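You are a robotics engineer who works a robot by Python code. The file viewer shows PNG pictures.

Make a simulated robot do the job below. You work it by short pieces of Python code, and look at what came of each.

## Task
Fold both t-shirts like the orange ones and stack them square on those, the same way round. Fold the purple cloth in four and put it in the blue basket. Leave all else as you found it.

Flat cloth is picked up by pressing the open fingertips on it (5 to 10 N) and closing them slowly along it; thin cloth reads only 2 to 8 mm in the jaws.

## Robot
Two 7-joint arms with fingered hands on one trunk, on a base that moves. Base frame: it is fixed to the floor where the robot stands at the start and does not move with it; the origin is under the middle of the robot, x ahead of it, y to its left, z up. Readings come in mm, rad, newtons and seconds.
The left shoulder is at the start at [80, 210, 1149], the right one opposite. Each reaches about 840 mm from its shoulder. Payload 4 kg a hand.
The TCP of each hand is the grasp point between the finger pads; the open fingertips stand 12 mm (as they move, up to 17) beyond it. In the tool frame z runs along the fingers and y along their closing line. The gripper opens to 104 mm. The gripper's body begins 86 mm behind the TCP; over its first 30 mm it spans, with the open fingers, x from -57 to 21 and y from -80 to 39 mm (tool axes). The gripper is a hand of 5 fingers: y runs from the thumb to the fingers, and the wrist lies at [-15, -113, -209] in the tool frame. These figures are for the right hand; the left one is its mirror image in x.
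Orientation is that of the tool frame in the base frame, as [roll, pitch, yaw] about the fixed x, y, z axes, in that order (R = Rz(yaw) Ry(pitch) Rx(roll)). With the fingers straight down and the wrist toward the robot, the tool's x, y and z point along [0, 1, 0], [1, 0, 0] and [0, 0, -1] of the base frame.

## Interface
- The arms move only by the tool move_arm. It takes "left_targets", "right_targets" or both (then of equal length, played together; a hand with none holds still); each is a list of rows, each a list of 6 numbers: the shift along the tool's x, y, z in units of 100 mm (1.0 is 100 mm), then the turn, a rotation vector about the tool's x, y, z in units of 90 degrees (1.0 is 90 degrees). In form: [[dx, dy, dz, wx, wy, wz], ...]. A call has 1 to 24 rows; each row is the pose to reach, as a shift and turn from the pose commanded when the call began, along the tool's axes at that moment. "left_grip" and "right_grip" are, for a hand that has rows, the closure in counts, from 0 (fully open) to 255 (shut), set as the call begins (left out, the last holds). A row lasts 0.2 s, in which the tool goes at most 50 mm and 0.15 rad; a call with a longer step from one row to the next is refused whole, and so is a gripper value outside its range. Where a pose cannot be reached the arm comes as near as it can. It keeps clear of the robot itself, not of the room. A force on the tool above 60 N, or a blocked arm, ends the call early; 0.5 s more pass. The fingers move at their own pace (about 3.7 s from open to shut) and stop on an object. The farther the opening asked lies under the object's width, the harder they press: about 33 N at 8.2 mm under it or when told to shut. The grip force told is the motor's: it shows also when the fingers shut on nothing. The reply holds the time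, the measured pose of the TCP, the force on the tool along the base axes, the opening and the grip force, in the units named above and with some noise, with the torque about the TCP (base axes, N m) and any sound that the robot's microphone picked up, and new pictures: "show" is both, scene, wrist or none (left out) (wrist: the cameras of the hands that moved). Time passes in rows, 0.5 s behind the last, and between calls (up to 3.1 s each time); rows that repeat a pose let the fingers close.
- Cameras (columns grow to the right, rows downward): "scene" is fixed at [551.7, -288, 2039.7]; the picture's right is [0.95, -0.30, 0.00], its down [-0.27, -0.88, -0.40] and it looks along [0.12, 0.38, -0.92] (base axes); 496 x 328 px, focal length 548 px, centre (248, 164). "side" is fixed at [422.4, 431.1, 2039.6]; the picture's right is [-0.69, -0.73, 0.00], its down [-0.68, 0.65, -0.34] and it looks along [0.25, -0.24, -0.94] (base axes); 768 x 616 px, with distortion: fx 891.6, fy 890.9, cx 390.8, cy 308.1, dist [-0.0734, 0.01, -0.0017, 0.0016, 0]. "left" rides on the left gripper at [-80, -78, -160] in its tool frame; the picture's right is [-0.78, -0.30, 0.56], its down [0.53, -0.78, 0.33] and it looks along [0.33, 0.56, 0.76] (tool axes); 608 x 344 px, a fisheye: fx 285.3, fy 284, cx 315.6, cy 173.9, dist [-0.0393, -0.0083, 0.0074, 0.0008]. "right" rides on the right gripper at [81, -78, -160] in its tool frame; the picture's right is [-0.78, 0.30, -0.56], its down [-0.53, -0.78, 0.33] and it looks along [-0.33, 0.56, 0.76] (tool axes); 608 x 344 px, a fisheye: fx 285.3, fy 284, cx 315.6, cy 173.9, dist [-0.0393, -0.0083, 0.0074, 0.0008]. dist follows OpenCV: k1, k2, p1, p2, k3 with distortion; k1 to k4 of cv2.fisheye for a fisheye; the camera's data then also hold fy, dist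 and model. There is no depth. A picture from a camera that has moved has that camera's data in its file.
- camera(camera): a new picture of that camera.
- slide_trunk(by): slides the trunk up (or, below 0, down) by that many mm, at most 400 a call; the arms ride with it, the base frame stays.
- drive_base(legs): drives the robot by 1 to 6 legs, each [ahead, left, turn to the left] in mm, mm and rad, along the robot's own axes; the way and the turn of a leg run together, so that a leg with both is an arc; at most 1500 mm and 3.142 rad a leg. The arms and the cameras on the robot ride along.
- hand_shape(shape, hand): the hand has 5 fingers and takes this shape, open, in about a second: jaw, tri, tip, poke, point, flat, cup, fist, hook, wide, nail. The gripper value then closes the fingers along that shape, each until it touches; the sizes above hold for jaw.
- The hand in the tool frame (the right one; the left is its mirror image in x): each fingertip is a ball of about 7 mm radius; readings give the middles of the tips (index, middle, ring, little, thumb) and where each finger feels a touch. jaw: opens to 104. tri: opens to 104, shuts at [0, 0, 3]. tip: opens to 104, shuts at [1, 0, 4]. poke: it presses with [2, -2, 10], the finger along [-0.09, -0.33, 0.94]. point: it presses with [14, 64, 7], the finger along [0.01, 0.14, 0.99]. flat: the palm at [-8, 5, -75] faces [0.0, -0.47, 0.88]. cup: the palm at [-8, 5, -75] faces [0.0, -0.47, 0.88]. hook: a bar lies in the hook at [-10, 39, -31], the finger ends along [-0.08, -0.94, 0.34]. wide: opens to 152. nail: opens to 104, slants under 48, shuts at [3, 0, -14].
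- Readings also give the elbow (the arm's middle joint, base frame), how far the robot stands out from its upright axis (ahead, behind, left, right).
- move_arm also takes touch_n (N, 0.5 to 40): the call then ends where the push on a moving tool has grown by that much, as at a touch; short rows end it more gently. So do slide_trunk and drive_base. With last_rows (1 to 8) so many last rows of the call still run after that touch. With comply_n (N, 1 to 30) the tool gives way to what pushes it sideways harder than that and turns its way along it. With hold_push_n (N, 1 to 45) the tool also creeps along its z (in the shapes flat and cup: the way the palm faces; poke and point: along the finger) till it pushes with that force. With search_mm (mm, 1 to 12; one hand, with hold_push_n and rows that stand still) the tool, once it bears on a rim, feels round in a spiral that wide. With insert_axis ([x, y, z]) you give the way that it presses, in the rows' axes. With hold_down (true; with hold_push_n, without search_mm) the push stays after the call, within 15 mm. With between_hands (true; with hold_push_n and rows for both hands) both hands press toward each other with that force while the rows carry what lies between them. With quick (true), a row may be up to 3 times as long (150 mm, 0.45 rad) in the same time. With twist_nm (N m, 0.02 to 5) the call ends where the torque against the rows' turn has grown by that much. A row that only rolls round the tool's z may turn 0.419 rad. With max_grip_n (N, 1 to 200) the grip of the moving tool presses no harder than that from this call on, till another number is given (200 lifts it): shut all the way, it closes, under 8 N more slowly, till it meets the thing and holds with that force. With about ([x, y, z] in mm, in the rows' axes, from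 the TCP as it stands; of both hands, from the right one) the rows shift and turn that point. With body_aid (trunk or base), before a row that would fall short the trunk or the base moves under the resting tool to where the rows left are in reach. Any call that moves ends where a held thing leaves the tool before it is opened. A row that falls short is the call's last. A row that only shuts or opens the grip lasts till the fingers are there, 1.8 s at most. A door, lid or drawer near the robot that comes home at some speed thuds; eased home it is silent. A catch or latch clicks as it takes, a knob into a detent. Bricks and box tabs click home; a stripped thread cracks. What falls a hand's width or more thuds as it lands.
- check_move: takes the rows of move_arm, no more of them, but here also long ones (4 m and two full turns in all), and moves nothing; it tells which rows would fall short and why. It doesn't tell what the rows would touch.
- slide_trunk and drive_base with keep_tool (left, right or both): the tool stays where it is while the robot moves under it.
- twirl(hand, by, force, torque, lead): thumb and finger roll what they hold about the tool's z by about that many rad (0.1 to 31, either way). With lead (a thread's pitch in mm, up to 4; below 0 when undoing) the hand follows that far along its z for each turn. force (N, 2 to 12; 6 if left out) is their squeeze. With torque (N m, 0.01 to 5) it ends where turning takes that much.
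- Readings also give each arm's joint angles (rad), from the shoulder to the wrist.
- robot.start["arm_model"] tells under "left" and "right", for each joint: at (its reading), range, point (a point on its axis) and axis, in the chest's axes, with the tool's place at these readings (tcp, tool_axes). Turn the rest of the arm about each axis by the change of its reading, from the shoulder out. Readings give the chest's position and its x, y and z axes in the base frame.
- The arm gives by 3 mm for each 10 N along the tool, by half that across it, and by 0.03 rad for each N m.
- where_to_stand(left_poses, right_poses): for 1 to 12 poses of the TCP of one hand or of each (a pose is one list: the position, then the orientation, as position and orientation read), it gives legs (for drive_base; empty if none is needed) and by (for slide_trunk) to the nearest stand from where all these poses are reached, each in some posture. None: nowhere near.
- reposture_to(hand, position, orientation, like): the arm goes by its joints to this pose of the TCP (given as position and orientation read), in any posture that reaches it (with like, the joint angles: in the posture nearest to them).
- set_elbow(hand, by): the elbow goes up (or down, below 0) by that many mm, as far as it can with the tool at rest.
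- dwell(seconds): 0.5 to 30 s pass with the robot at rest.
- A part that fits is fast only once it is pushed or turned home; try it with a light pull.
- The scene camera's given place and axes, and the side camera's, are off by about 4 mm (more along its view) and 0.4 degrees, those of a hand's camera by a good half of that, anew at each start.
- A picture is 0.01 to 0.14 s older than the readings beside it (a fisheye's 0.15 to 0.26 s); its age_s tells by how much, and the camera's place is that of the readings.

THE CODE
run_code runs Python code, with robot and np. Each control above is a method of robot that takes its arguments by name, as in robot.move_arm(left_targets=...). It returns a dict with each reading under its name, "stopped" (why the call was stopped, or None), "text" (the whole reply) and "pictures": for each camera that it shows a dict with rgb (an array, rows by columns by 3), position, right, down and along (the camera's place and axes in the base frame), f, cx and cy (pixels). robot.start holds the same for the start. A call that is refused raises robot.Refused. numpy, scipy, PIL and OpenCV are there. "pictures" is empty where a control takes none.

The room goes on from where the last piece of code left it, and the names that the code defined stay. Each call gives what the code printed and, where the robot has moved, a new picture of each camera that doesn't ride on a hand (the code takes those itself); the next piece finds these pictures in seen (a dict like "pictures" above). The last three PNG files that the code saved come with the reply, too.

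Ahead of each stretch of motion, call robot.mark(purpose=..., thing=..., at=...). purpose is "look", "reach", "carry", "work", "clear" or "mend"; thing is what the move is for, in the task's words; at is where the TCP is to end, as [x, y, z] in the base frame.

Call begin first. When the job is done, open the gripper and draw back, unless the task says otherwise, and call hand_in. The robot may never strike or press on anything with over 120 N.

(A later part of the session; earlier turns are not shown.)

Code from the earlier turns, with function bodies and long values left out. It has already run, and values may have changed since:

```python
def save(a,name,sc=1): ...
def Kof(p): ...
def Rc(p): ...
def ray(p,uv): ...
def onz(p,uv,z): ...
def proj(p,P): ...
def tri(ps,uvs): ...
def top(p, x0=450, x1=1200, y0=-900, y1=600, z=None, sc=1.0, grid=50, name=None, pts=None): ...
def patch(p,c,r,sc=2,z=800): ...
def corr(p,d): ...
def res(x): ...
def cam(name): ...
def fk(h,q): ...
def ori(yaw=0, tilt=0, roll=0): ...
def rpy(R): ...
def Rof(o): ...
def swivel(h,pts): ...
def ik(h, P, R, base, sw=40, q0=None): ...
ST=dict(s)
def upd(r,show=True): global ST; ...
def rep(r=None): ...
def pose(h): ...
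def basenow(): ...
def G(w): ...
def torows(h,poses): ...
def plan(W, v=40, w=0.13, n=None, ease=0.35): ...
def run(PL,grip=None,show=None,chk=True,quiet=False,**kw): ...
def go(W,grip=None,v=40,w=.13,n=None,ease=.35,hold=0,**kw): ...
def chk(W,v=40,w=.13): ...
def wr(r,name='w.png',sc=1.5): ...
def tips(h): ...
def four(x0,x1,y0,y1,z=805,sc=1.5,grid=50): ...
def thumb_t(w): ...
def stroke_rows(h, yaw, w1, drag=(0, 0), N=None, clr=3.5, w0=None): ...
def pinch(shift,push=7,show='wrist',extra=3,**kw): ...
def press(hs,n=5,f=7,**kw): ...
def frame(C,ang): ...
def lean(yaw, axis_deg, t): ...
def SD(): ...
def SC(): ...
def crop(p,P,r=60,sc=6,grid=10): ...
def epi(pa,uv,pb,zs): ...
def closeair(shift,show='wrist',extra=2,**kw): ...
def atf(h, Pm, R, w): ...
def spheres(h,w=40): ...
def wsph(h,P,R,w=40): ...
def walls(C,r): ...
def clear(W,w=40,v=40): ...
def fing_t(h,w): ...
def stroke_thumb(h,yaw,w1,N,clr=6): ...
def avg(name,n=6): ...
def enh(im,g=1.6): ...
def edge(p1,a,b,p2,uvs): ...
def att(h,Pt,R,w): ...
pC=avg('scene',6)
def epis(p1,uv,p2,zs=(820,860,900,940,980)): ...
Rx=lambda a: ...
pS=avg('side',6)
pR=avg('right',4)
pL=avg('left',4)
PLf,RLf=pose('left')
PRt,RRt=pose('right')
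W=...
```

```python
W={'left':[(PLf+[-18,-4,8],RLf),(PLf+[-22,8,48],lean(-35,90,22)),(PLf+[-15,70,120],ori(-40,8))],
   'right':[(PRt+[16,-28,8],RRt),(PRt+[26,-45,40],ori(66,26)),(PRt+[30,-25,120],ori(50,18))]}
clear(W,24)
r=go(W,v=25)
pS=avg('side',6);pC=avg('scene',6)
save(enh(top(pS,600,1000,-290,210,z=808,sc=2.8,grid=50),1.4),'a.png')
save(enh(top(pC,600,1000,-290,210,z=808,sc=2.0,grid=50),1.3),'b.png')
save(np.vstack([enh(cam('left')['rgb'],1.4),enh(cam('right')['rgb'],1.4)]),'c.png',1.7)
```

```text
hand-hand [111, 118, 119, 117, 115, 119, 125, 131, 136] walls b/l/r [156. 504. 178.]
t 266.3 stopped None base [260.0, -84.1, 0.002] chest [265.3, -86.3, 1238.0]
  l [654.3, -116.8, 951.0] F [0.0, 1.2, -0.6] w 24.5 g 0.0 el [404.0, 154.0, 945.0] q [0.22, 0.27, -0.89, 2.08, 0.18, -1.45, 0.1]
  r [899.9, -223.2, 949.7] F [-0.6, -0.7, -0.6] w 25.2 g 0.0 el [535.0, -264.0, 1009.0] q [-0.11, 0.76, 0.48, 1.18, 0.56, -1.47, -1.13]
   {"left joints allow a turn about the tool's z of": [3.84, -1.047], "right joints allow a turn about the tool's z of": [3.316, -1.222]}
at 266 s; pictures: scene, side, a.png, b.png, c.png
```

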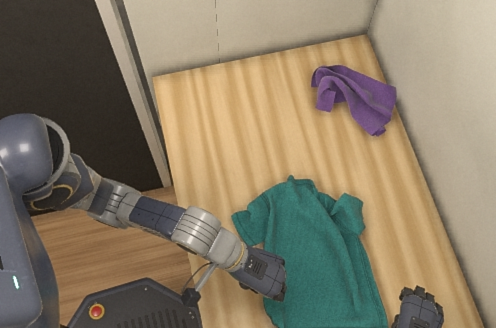

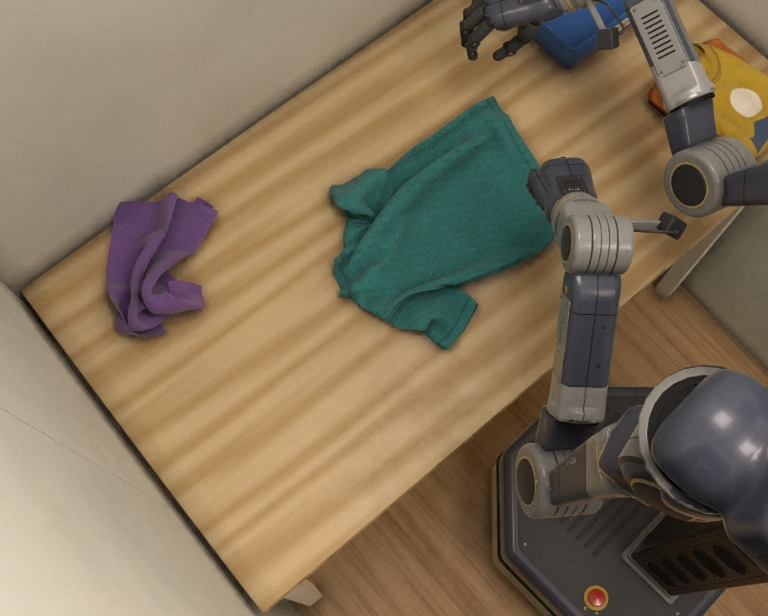

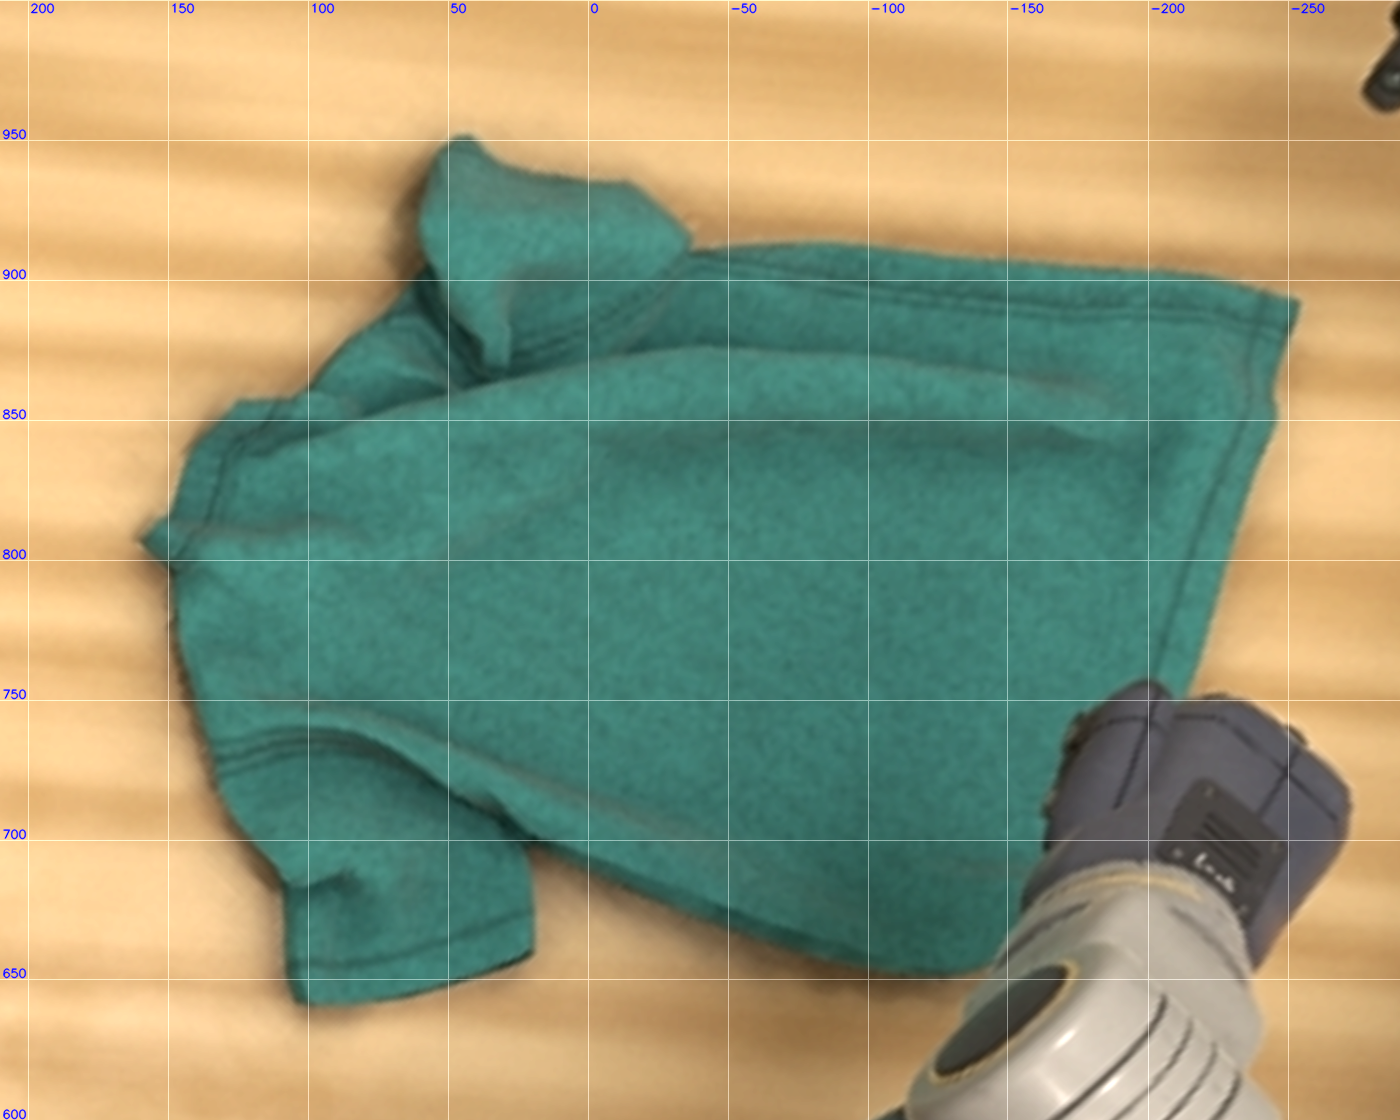

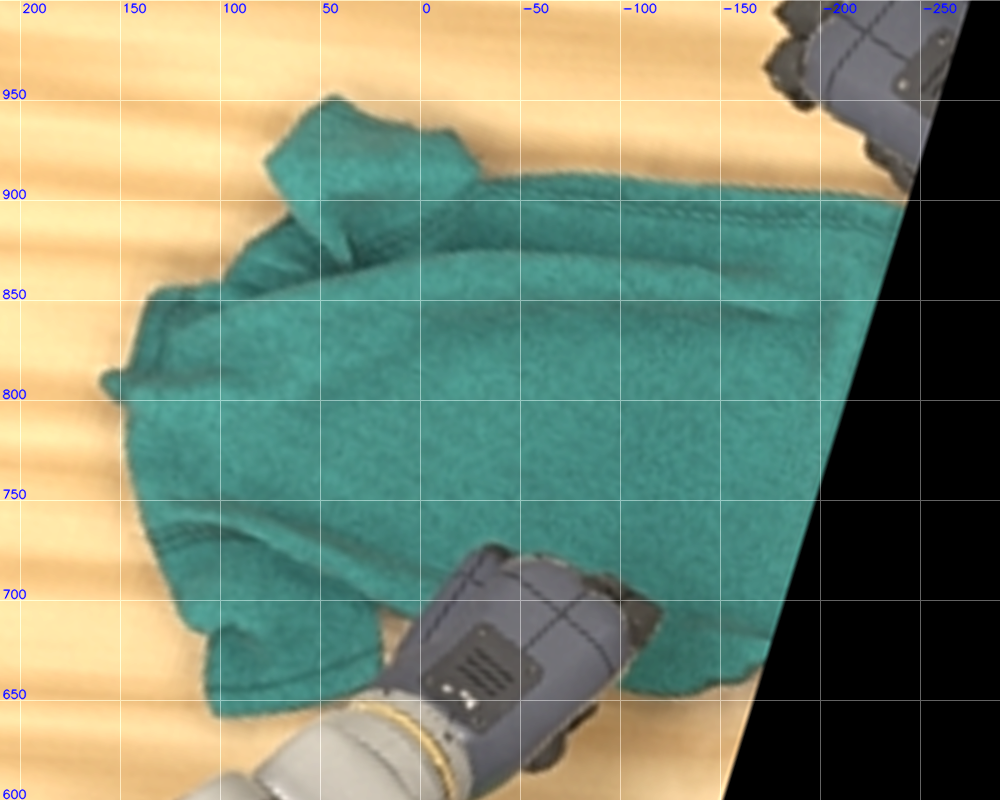

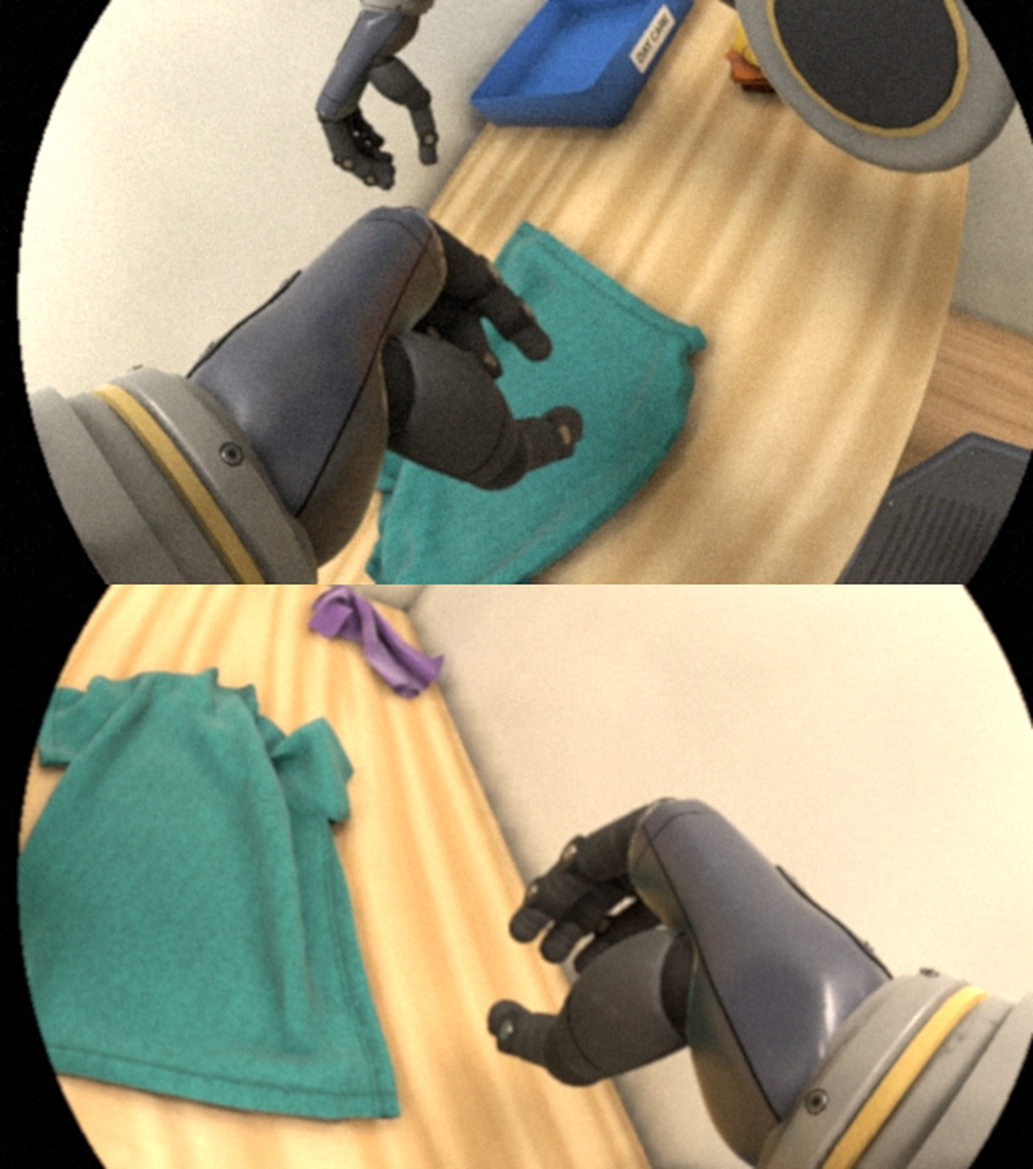

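```python
robot.mark(purpose='reach',thing='sleeves of the teal t-shirt',at=[925,24,845])
upd(robot.drive_base(legs=[[12,104,0]]))
upd(robot.hand_shape(shape='jaw',hand='left'))
upd(robot.slide_trunk(by=-60))
RL=ori(2);RR=ori(14)
PLs=att('left',(655,60,0),RL,36)[0];PLs[2]=818
PRs=atf('right',(949,16,0),RR,40)[0];PRs[2]=818
print(PLs,PRs)
W={'left':[(np.array([672,40,885.]),ori(-10,2)),(PLs+[0,0,34],RL)],'right':[(np.array([918,-20,895.]),ori(22,4)),(PRs+[0,0,42],RR)]}
clear(W,40)
chk({'left':W['left']+[(PLs,RL),(np.array([590,68,835.]),RL)],'right':W['right']+[(PRs,RR),(np.array([990,30,835.]),RR)]})
```

```text
t 268.0 stopped None base [273.0, 17.3, -0.002] chest [277.3, 19.7, 1238.0]
  l [666.4, -11.2, 951.1] F [-0.8, 1.6, 0.6] w 24.5 g 0.1 el [416.0, 260.0, 944.9] q [0.22, 0.27, -0.89, 2.08, 0.18, -1.45, 0.1]
  r [911.8, -118.3, 949.8] F [-0.5, 0.3, 0.9] w 24.8 g 0.0 el [547.0, -159.0, 1009.0] q [-0.11, 0.76, 0.48, 1.18, 0.56, -1.47, -1.13]
t 268.9 stopped None base [272.8, 17.2, -0.002] chest [277.1, 19.4, 1238.0]
  l [666.0, -11.8, 951.1] F [-1.3, 0.9, 0.3] w 99.7 g 0.0 el [416.0, 260.0, 944.9] q [0.22, 0.27, -0.89, 2.08, 0.18, -1.45, 0.1]
  r [911.5, -118.9, 949.9] F [-0.2, 0.5, 0.7] w 24.8 g 0.2 el [547.0, -159.0, 1009.0] q [-0.11, 0.76, 0.48, 1.18, 0.56, -1.47, -1.13]
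t 270.2 stopped None base [272.9, 17.2, -0.002] chest [276.9, 19.5, 1178.0]
  l [666.3, -11.4, 891.5] F [-1.2, 2.5, 1.2] w 103.0 g 0.0 el [416.0, 260.0, 886.0] q [0.22, 0.27, -0.9, 2.08, 0.18, -1.45, 0.1]
  r [911.9, -118.6, 890.9] F [-1.5, -0.6, 0.0] w 24.8 g 0.1 el [547.0, -159.0, 950.0] q [-0.11, 0.77, 0.48, 1.18, 0.55, -1.47, -1.13]
[680.984  60.907 818.   ] [920.141  20.141 818.   ]
hand-hand [122, 108, 97, 94, 99, 103, 106] walls b/l/r [146. 400. 370.]
10 every row is in reach
left fingertips at the last pose, as now bent (base frame): [[646.0, 64.0, 831.0], [649.0, 81.0, 831.0], [648.0, 97.0, 835.0], [643.0, 112.0, 853.0], [531.0, 66.0, 833.0]]
right fingertips at the last pose, as now bent (base frame): [[1006.0, 41.0, 830.0], [1010.0, 24.0, 830.0], [1014.0, 8.0, 833.0], [1021.0, -6.0, 846.0], [970.0, 25.0, 831.0]]
at 270 s; pictures: scene, side
```

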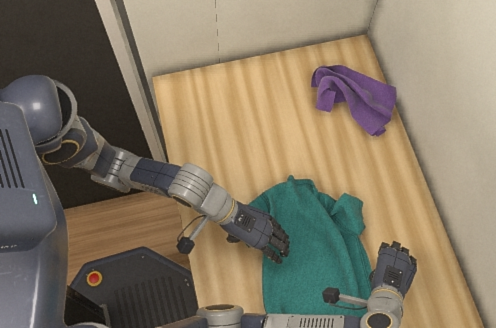

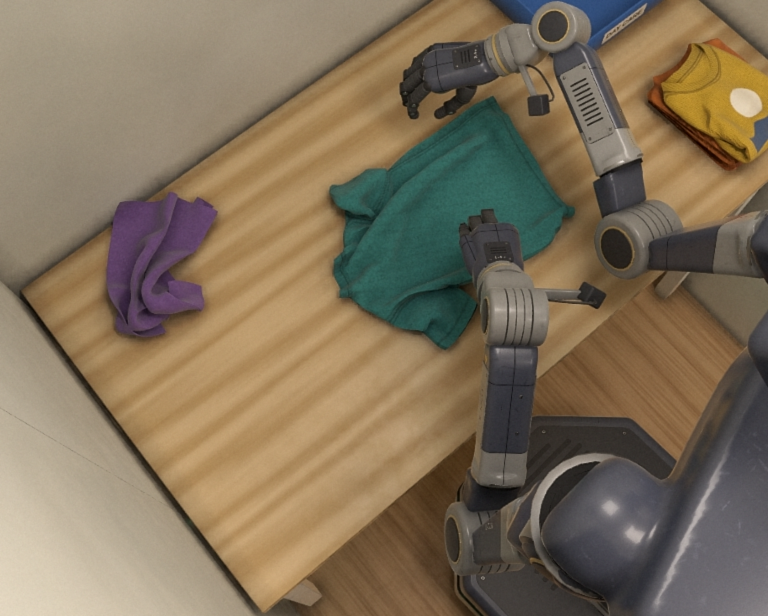

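```python
r=go(W,grip={'left':36,'right':40},n=10)
print(tips('left').round(0),tips('right').round(0))
pL=avg('left',3);pR=avg('right',3)
a=enh(top(pL,600,780,-20,160,z=808,sc=4,grid=20,pts=tips('left')),1.4);b=enh(top(pR,830,1010,-70,110,z=812,sc=4,grid=20,pts=tips('right')),1.4)
save(np.hstack([a,b]),'a.png');save(np.vstack([enh(pL['rgb'],1.4),enh(pR['rgb'],1.4)]),'c.png',1.7)
```

```text
t 273.4 stopped None base [272.9, 17.2, -0.002] chest [276.9, 20.0, 1178.0]
  l [681.6, 60.4, 852.3] F [-1.1, 1.8, 0.2] w 37.4 g 0.0 el [404.0, 251.0, 883.0] q [0.12, 0.22, -0.85, 2.01, -0.28, -1.67, 0.69]
  r [919.1, 20.3, 859.1] F [-1.2, 0.2, -1.0] w 39.6 g 0.1 el [535.0, -82.0, 963.0] q [-0.51, 0.84, 0.31, 1.06, -0.23, -1.22, -0.02]
   {"left joints allow a turn about the tool's z of": [2.967, -0.524], "right joints allow a turn about the tool's z of": [1.396, -1.222]}
[[707.  55. 848.]
 [706.  72. 848.]
 [705.  88. 852.]
 [707. 103. 865.]
 [655.  60. 849.]] [[945.  33. 856.]
 [948.  16. 855.]
 [953.   0. 858.]
 [958. -12. 871.]
 [892.  14. 856.]]
at 273 s; pictures: scene, side, a.png, c.png
```

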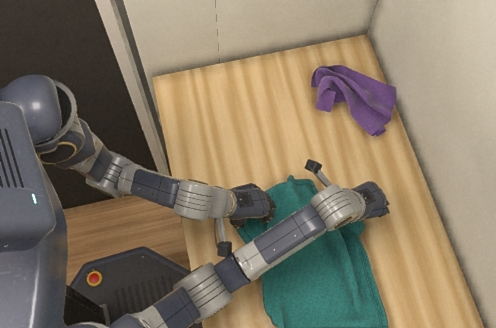

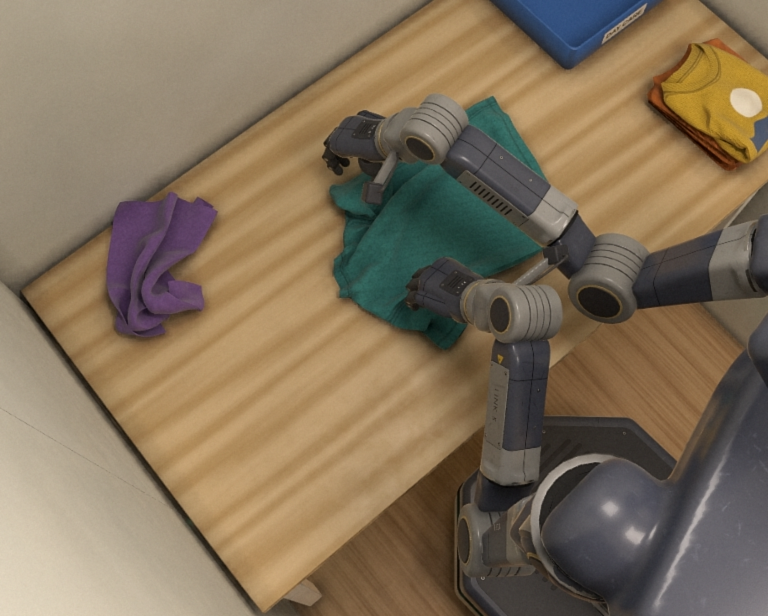

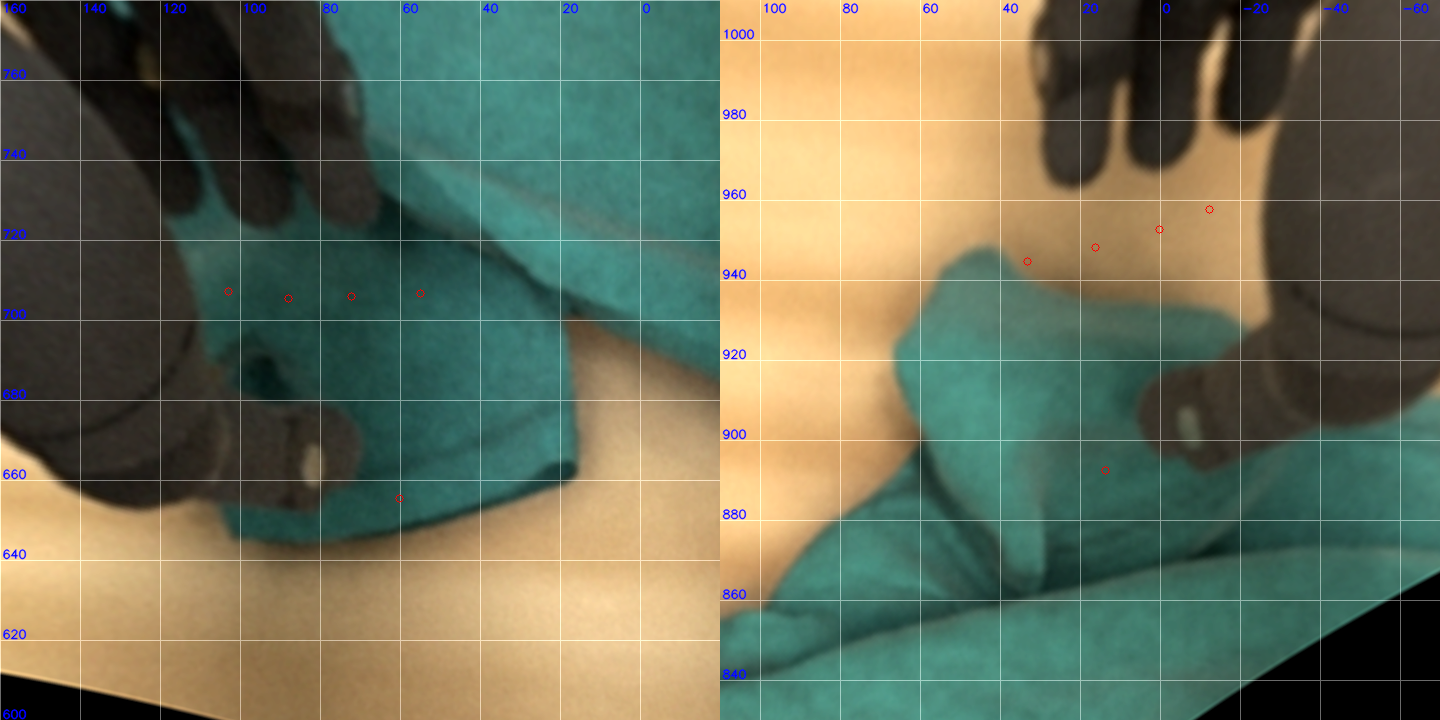

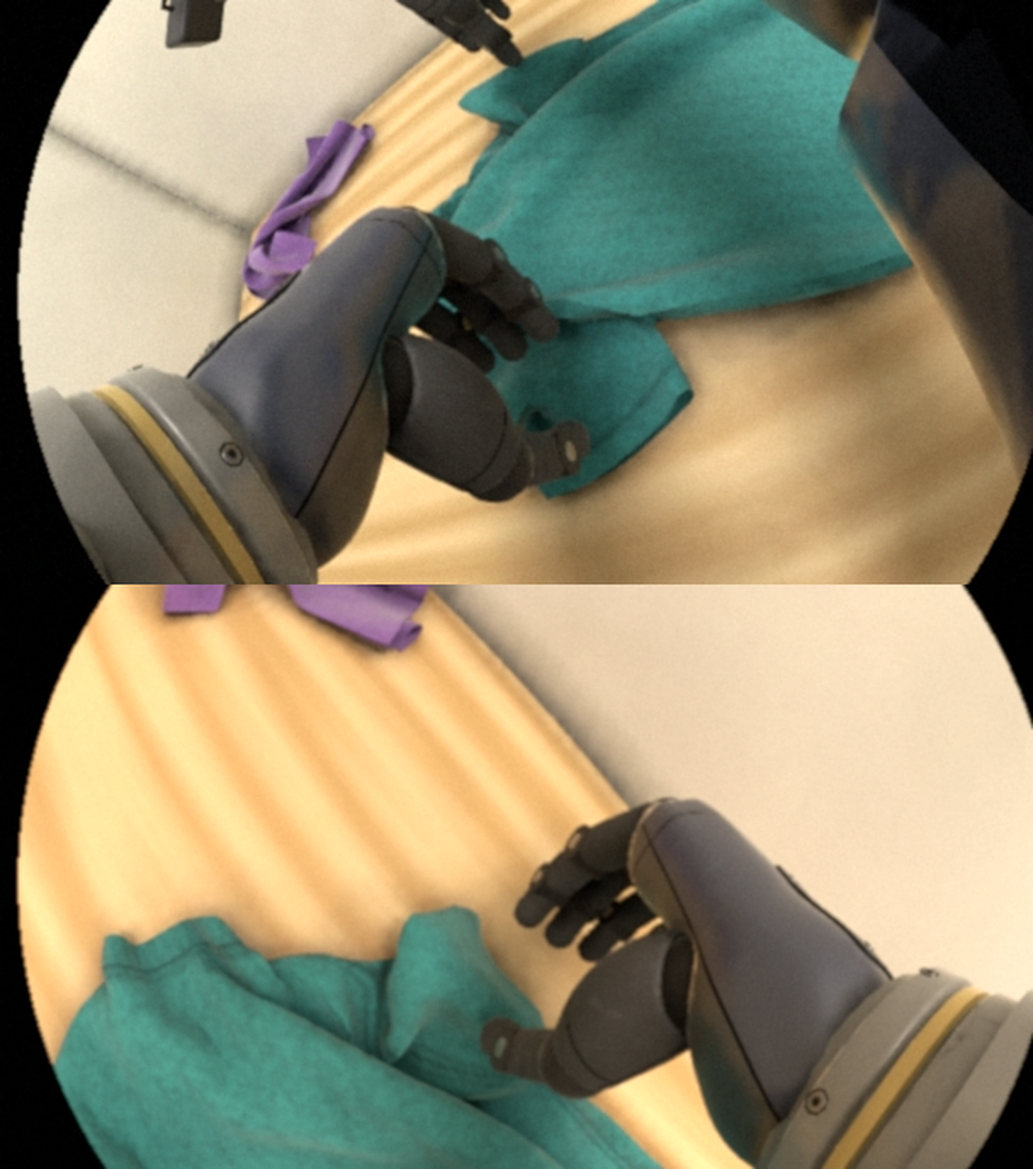

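```python
pR=avg('right',12);pL=avg('left',10)
save(enh(crop(pR,(905,15,810),r=62,sc=9),1.9),'a.png');save(enh(crop(pL,(905,15,810),r=45,sc=11),1.9),'b.png')
```

```text
at 273 s; pictures: a.png, b.png
```

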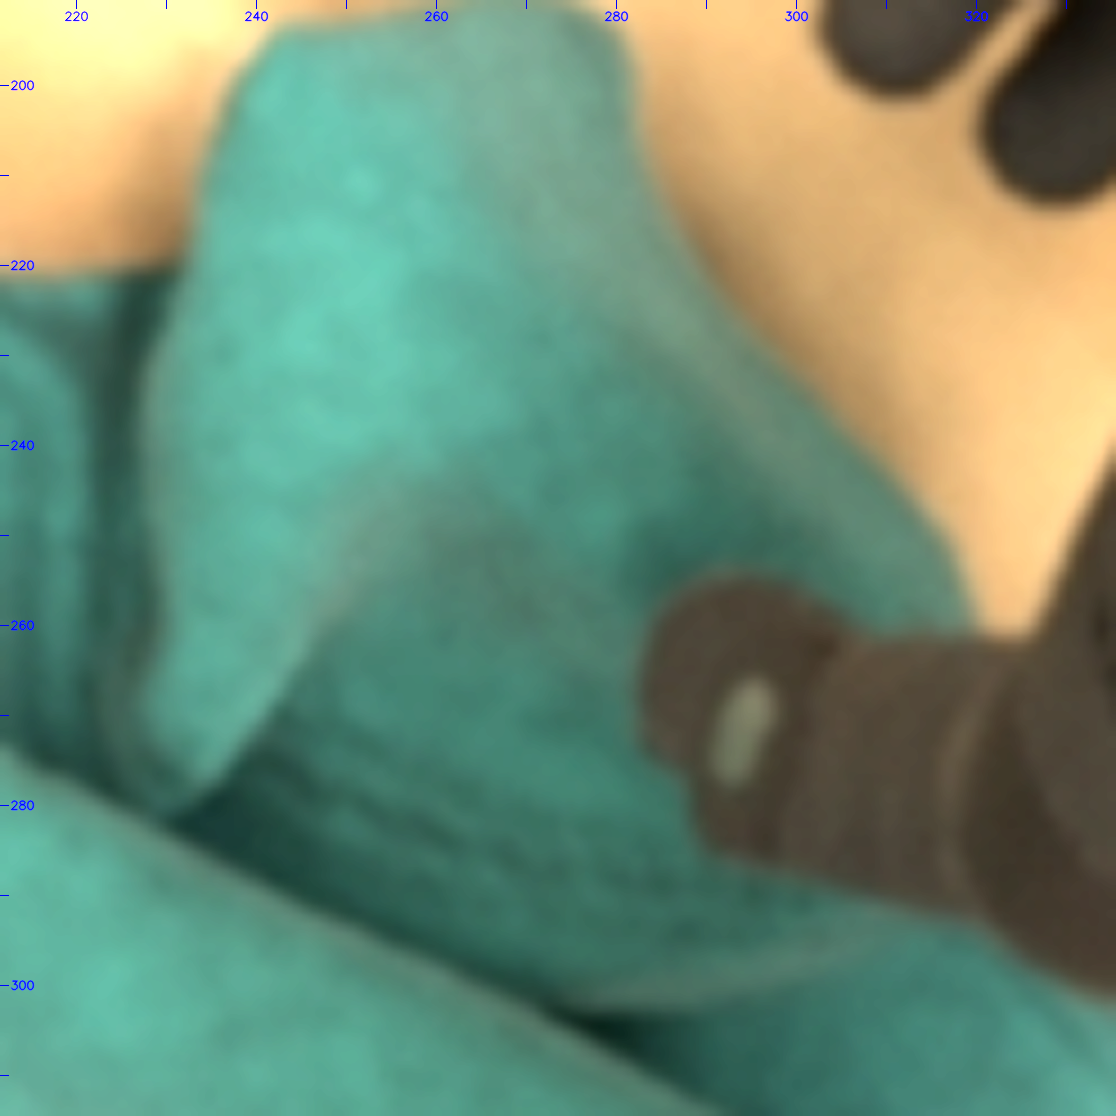

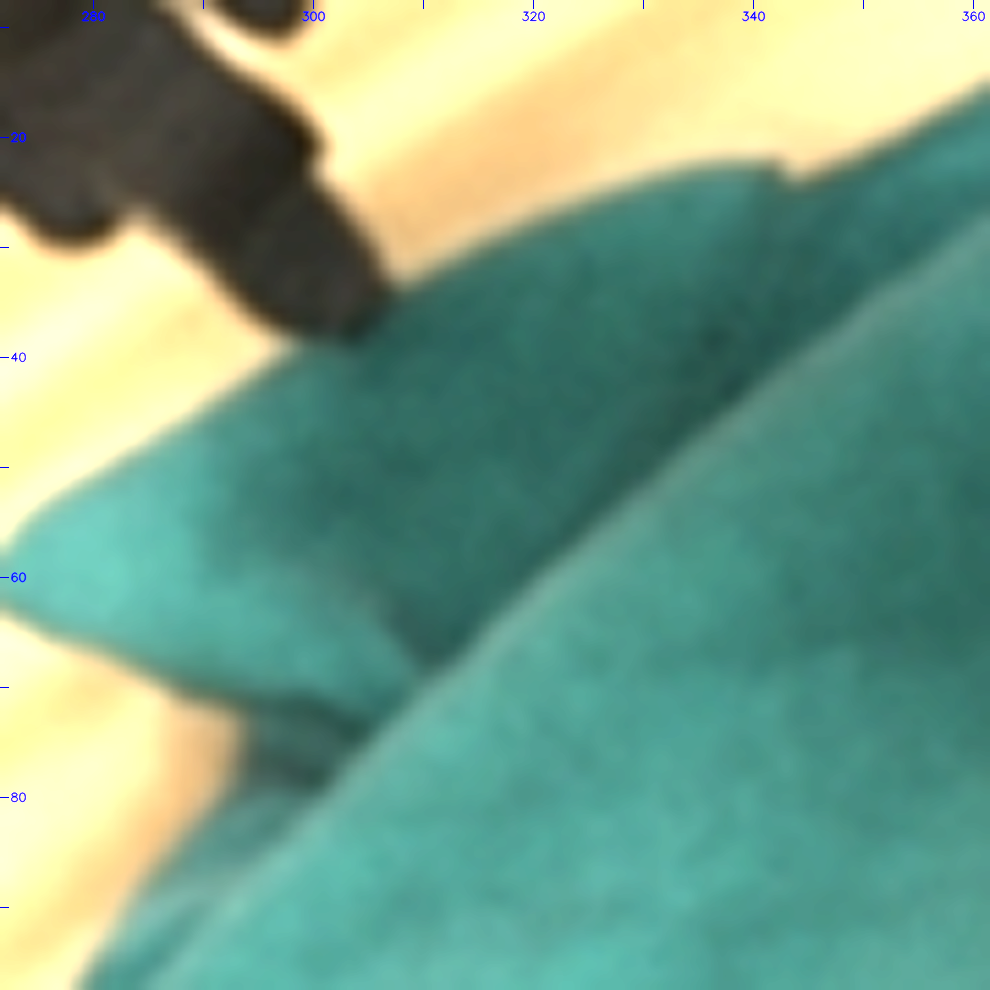

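```python
PRs=att('right',(913,14,0),RR,40)[0];PRs[2]=820
PLs[2]=818;PLs[0]+=1
robot.mark(purpose='reach',thing='sleeves of the teal t-shirt',at=PRs.tolist())
r=go({'left':[(PLs+[0,0,14],RL),(PLs,RL)],'right':[(PRs+[0,0,22],RR),(PRs,RR)]},v=14,quiet=True)
r=press(['left','right'],n=5,f=7)
r=pinch({'left':-0.6,'right':-0.7},push=7,show=None,max_grip_n=16)
print(ST['left_fingertips'],ST['right_fingertips'])
save(np.vstack([enh(cam('left')['rgb'],1.5),enh(cam('right')['rgb'],1.5)]),'c.png',1.7)
```

```text
t 275.9 stopped None base [272.9, 17.2, -0.002] chest [275.4, 19.9, 1178.2]
  l [681.7, 61.0, 813.0] F [-0.5, 2.0, 6.0] w 37.4 g 0.2 el [368.0, 247.0, 878.0] q [0.16, 0.1, -0.84, 1.94, -0.35, -1.5, 0.67]
  r [940.7, 21.0, 814.3] F [-0.7, 0.6, 7.3] w 41.0 g 0.1 el [545.0, -87.0, 970.0] q [-0.47, 0.87, 0.3, 0.85, -0.23, -1.04, 0.0]
   {"left joints allow a turn about the tool's z of": [3.142, -0.698], "right joints allow a turn about the tool's z of": [1.047, -1.047]}
t 278.4 stopped None base [272.9, 17.2, -0.002] chest [275.2, 20.1, 1178.1]
  l [671.0, 60.2, 813.6] F [-1.0, 0.0, 7.1] w 0.0 g 16.5 el [358.0, 246.0, 878.0] q [0.15, 0.06, -0.85, 1.96, -0.38, -1.5, 0.67]
  r [926.9, 19.1, 815.2] F [-1.4, 1.5, 5.2] w 0.0 g 15.7 el [532.9, -89.0, 959.0] q [-0.49, 0.82, 0.3, 0.94, -0.22, -1.08, 0.0]
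   {"left joints allow a turn about the tool's z of": [3.142, -0.698], "right joints allow a turn about the tool's z of": [1.222, -1.047]}
[[-3.3, 3.6, 4.0], [10.8, 3.8, 4.0], [27.0, -0.2, -0.4], [41.7, 1.3, -10.6], [1.4, -8.9, 3.8]] [[1.4, 5.1, 4.6], [-13.0, 1.3, 5.5], [-28.2, 0.5, -0.3], [-41.6, 1.1, -11.6], [-2.1, -9.3, 5.1]]
at 279 s; pictures: scene, side, c.png
```

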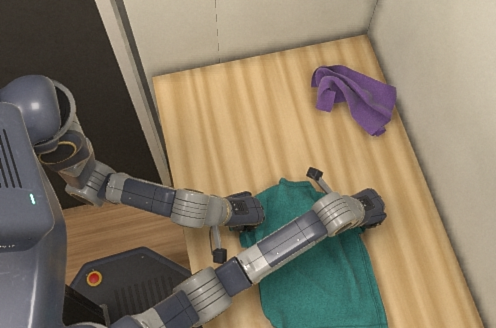

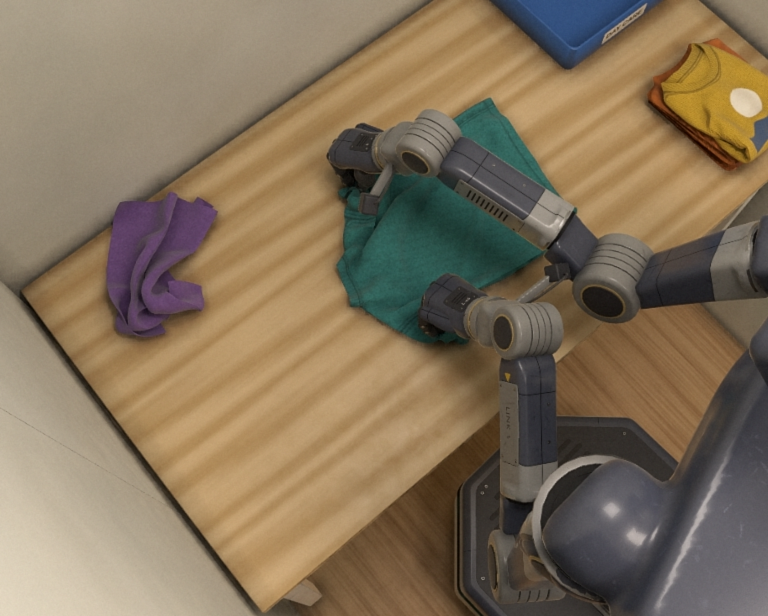

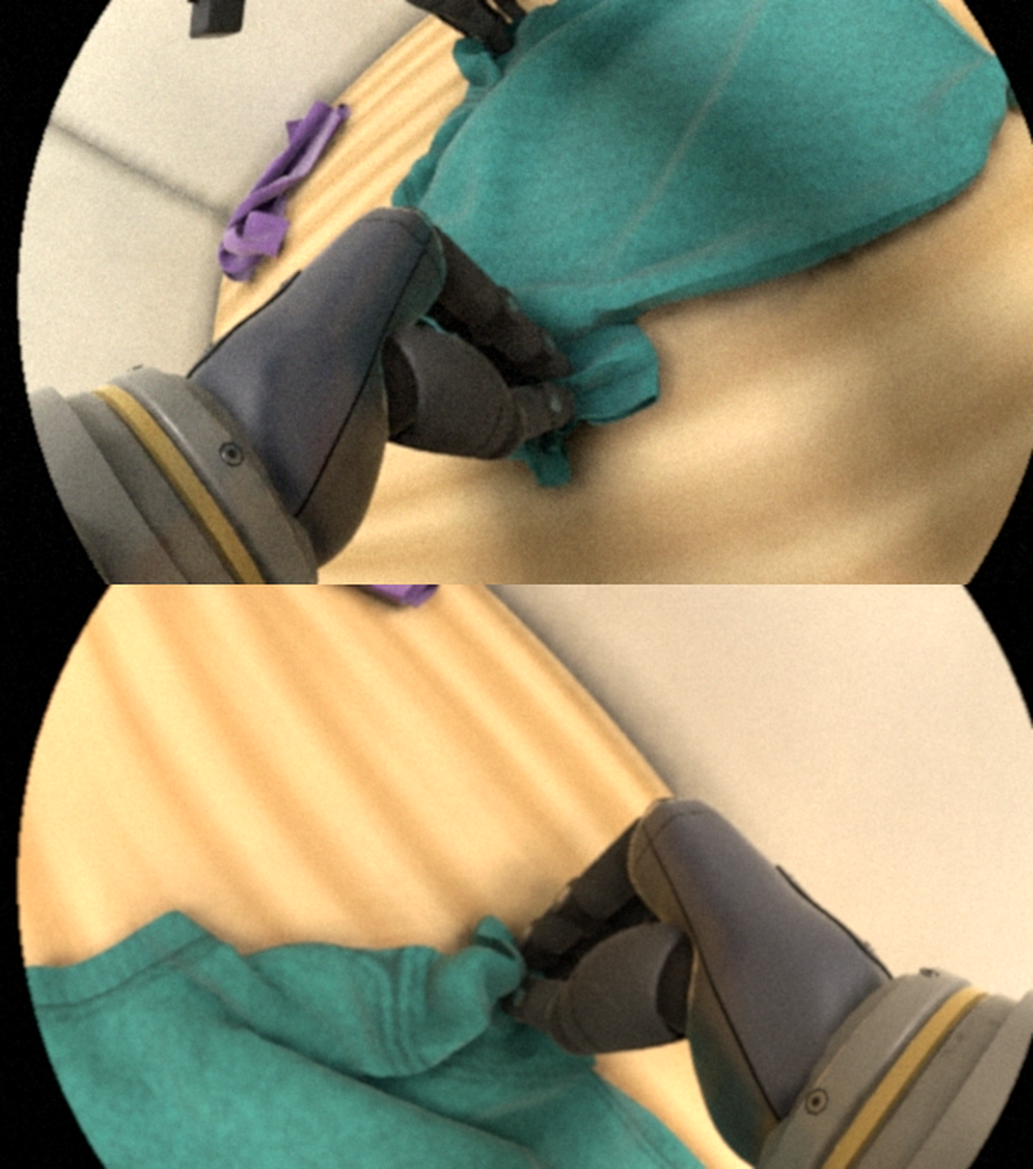

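```python
robot.mark(purpose='work',thing='teal t-shirt',at=[970,28,832])
r=go({'left':[(np.array([662,61,832.]),RL),(np.array([617,66,834.]),ori(0,6))],'right':[(np.array([935,20,834.]),RR),(np.array([970,28,834.]),ori(8,-6))]},v=12,hold=2)
print(ST['left_fingertips'],ST['right_fingertips'],ST['left_mean force'],ST['right_mean force'])
four(520,1060,-300,220,z=808,sc=1.5)
```

```text
t 281.1 stopped None base [272.9, 17.2, -0.002] chest [276.9, 20.0, 1178.0]
  l [617.5, 66.1, 831.7] F [0.4, -0.1, 0.8] w 0.0 g 16.5 el [267.0, 236.0, 890.0] q [0.09, -0.24, -0.83, 2.16, -0.63, -1.38, 0.6]
  r [970.3, 26.4, 830.1] F [-2.1, 0.7, 0.6] w 0.0 g 16.0 el [592.0, -81.0, 1030.0] q [-0.41, 1.12, 0.28, 0.48, -0.33, -1.05, 0.17]
   {"left joints allow a turn about the tool's z of": [3.316, -0.524], "right joints allow a turn about the tool's z of": [0.524, -0.698]}
[[-2.4, 4.3, 4.5], [10.8, 3.8, 4.0], [27.0, -0.2, -0.4], [41.7, 1.3, -10.6], [1.4, -8.9, 3.8]] [[1.4, 5.1, 4.6], [-13.0, 1.3, 5.5], [-28.2, 0.5, -0.3], [-41.6, 1.1, -11.6], [-2.1, -9.3, 5.1]] [0.9, 0.13, 0.81] [-2.39, 1.0, -0.27]
at 281 s; pictures: scene, side, t1.png, t2.png
```

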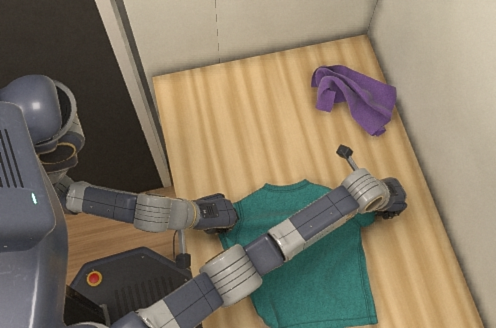

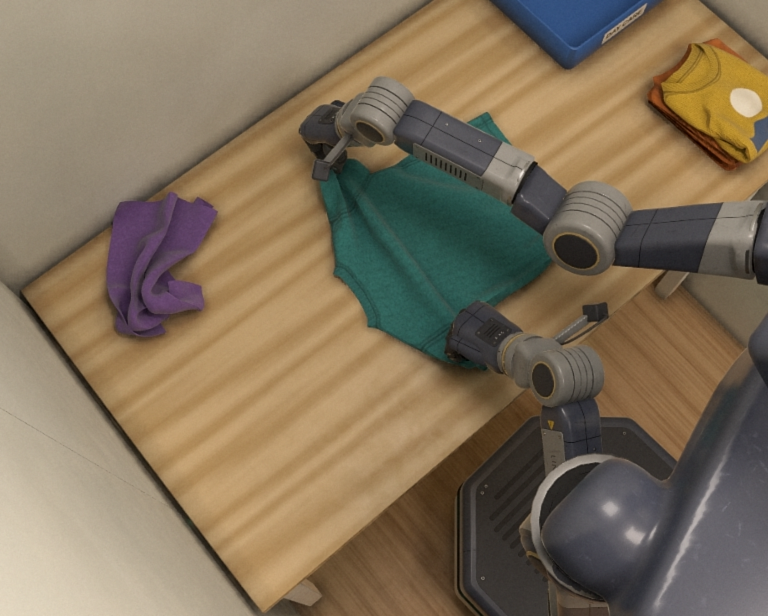

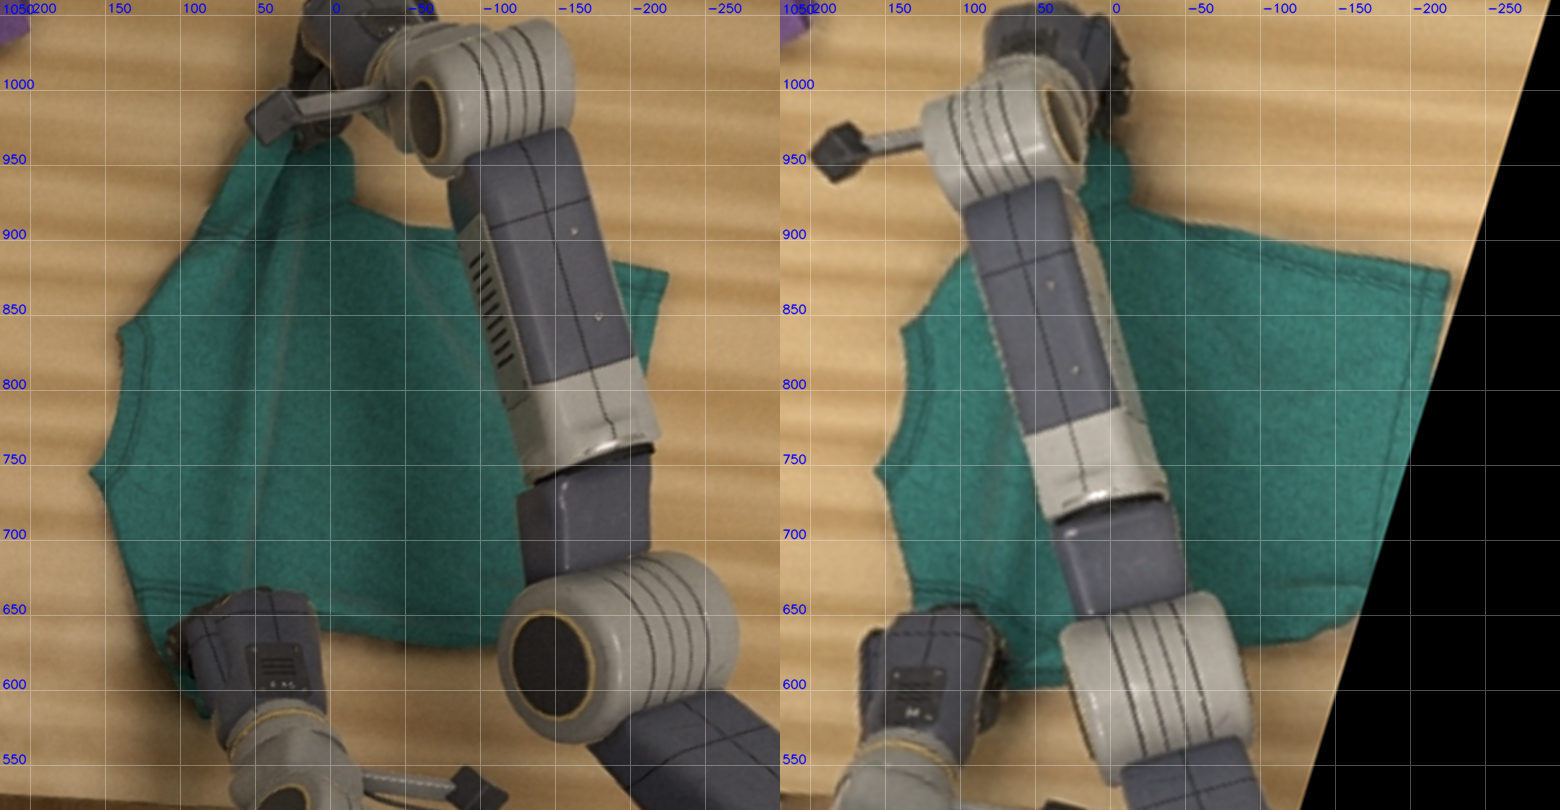

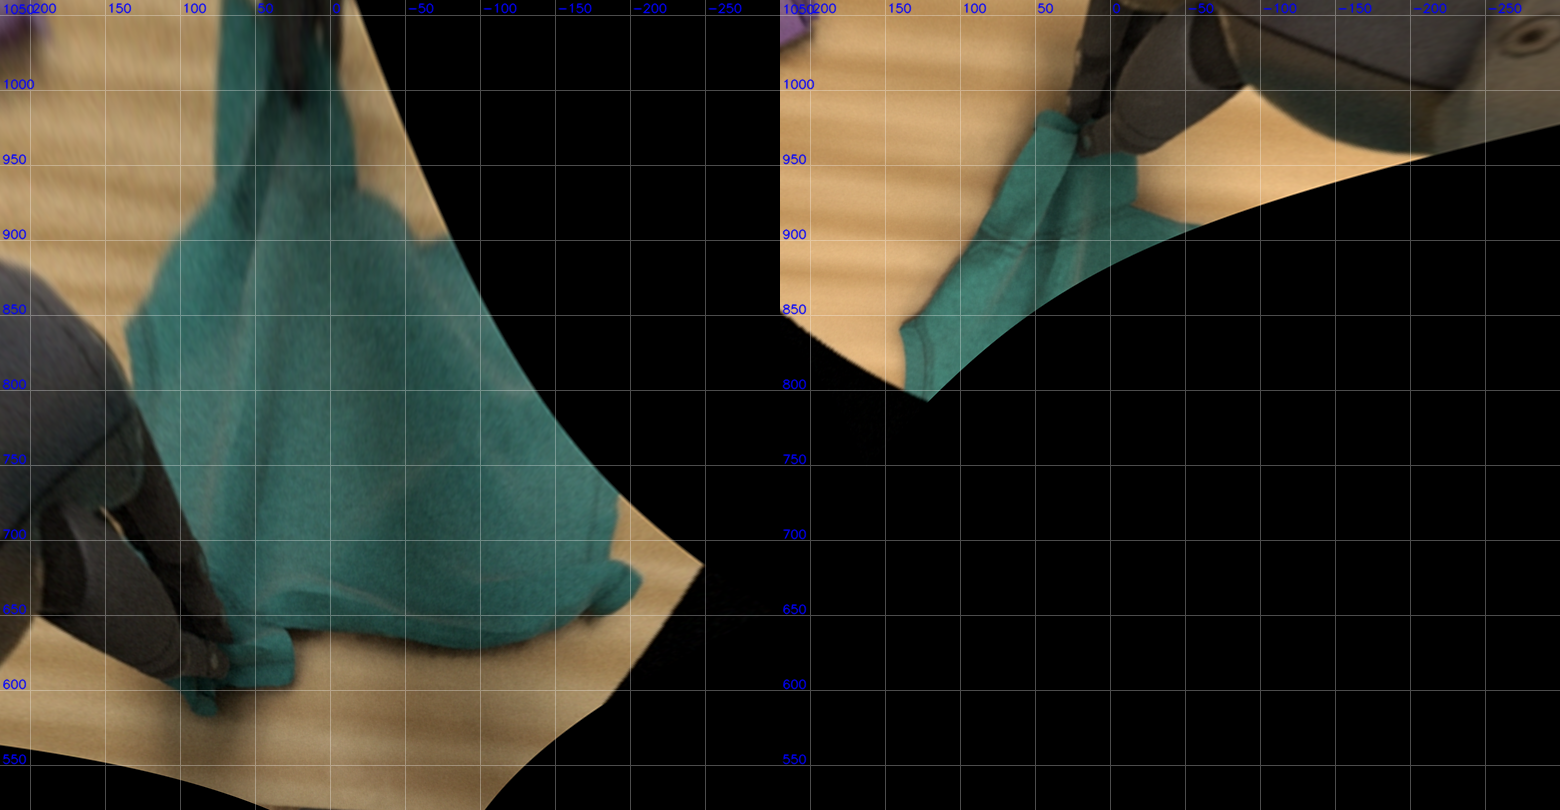

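```python
robot.mark(purpose='clear',thing='far sleeve of the teal t-shirt',at=[970,26,822])
r=go({'left':[(np.array([617,66,822.]),ori(0,6))],'right':[(np.array([969,26,821.]),ori(8,-4))]},v=8,quiet=True)
r=go({'right':[(np.array([972,26,826.]),ori(8,-4))]},grip={'right':26},n=4,quiet=True)
robot.mark(purpose='reach',thing='near hem corner of the teal t-shirt',at=[700,-200,930])
W={'right':[(np.array([968,22,862.]),ori(8,0)),(np.array([900,-80,925.]),ori(25,0)),(np.array([720,-215,925.]),ori(60,0))]}
clear(W,36)
r=go(W,grip={'right':30},v=40)
four(520,1060,-300,220,z=806,sc=1.5)
```

```text
hand-hand [216, 224, 227, 224, 222, 223, 211, 205, 206, 212, 221] walls b/l/r [103. 410. 276.]
t 286.1 stopped None base [272.9, 17.2, -0.002] chest [275.5, 18.8, 1177.8]
  l [616.2, 64.8, 821.6] F [-2.1, 0.3, 1.8] w 0.0 g 16.2 el [252.0, 235.0, 895.0] q [0.08, -0.3, -0.8, 2.14, -0.64, -1.29, 0.59]
  r [718.8, -215.6, 924.4] F [-1.1, 1.4, -0.1] w 30.6 g 0.1 el [473.0, -272.0, 914.0] q [0.57, 0.56, -0.23, 1.78, 0.87, -2.01, -0.9]
   {"right joints allow a turn about the tool's z of": [2.967, -2.618]}
at 286 s; pictures: scene, side, t1.png, t2.png
```

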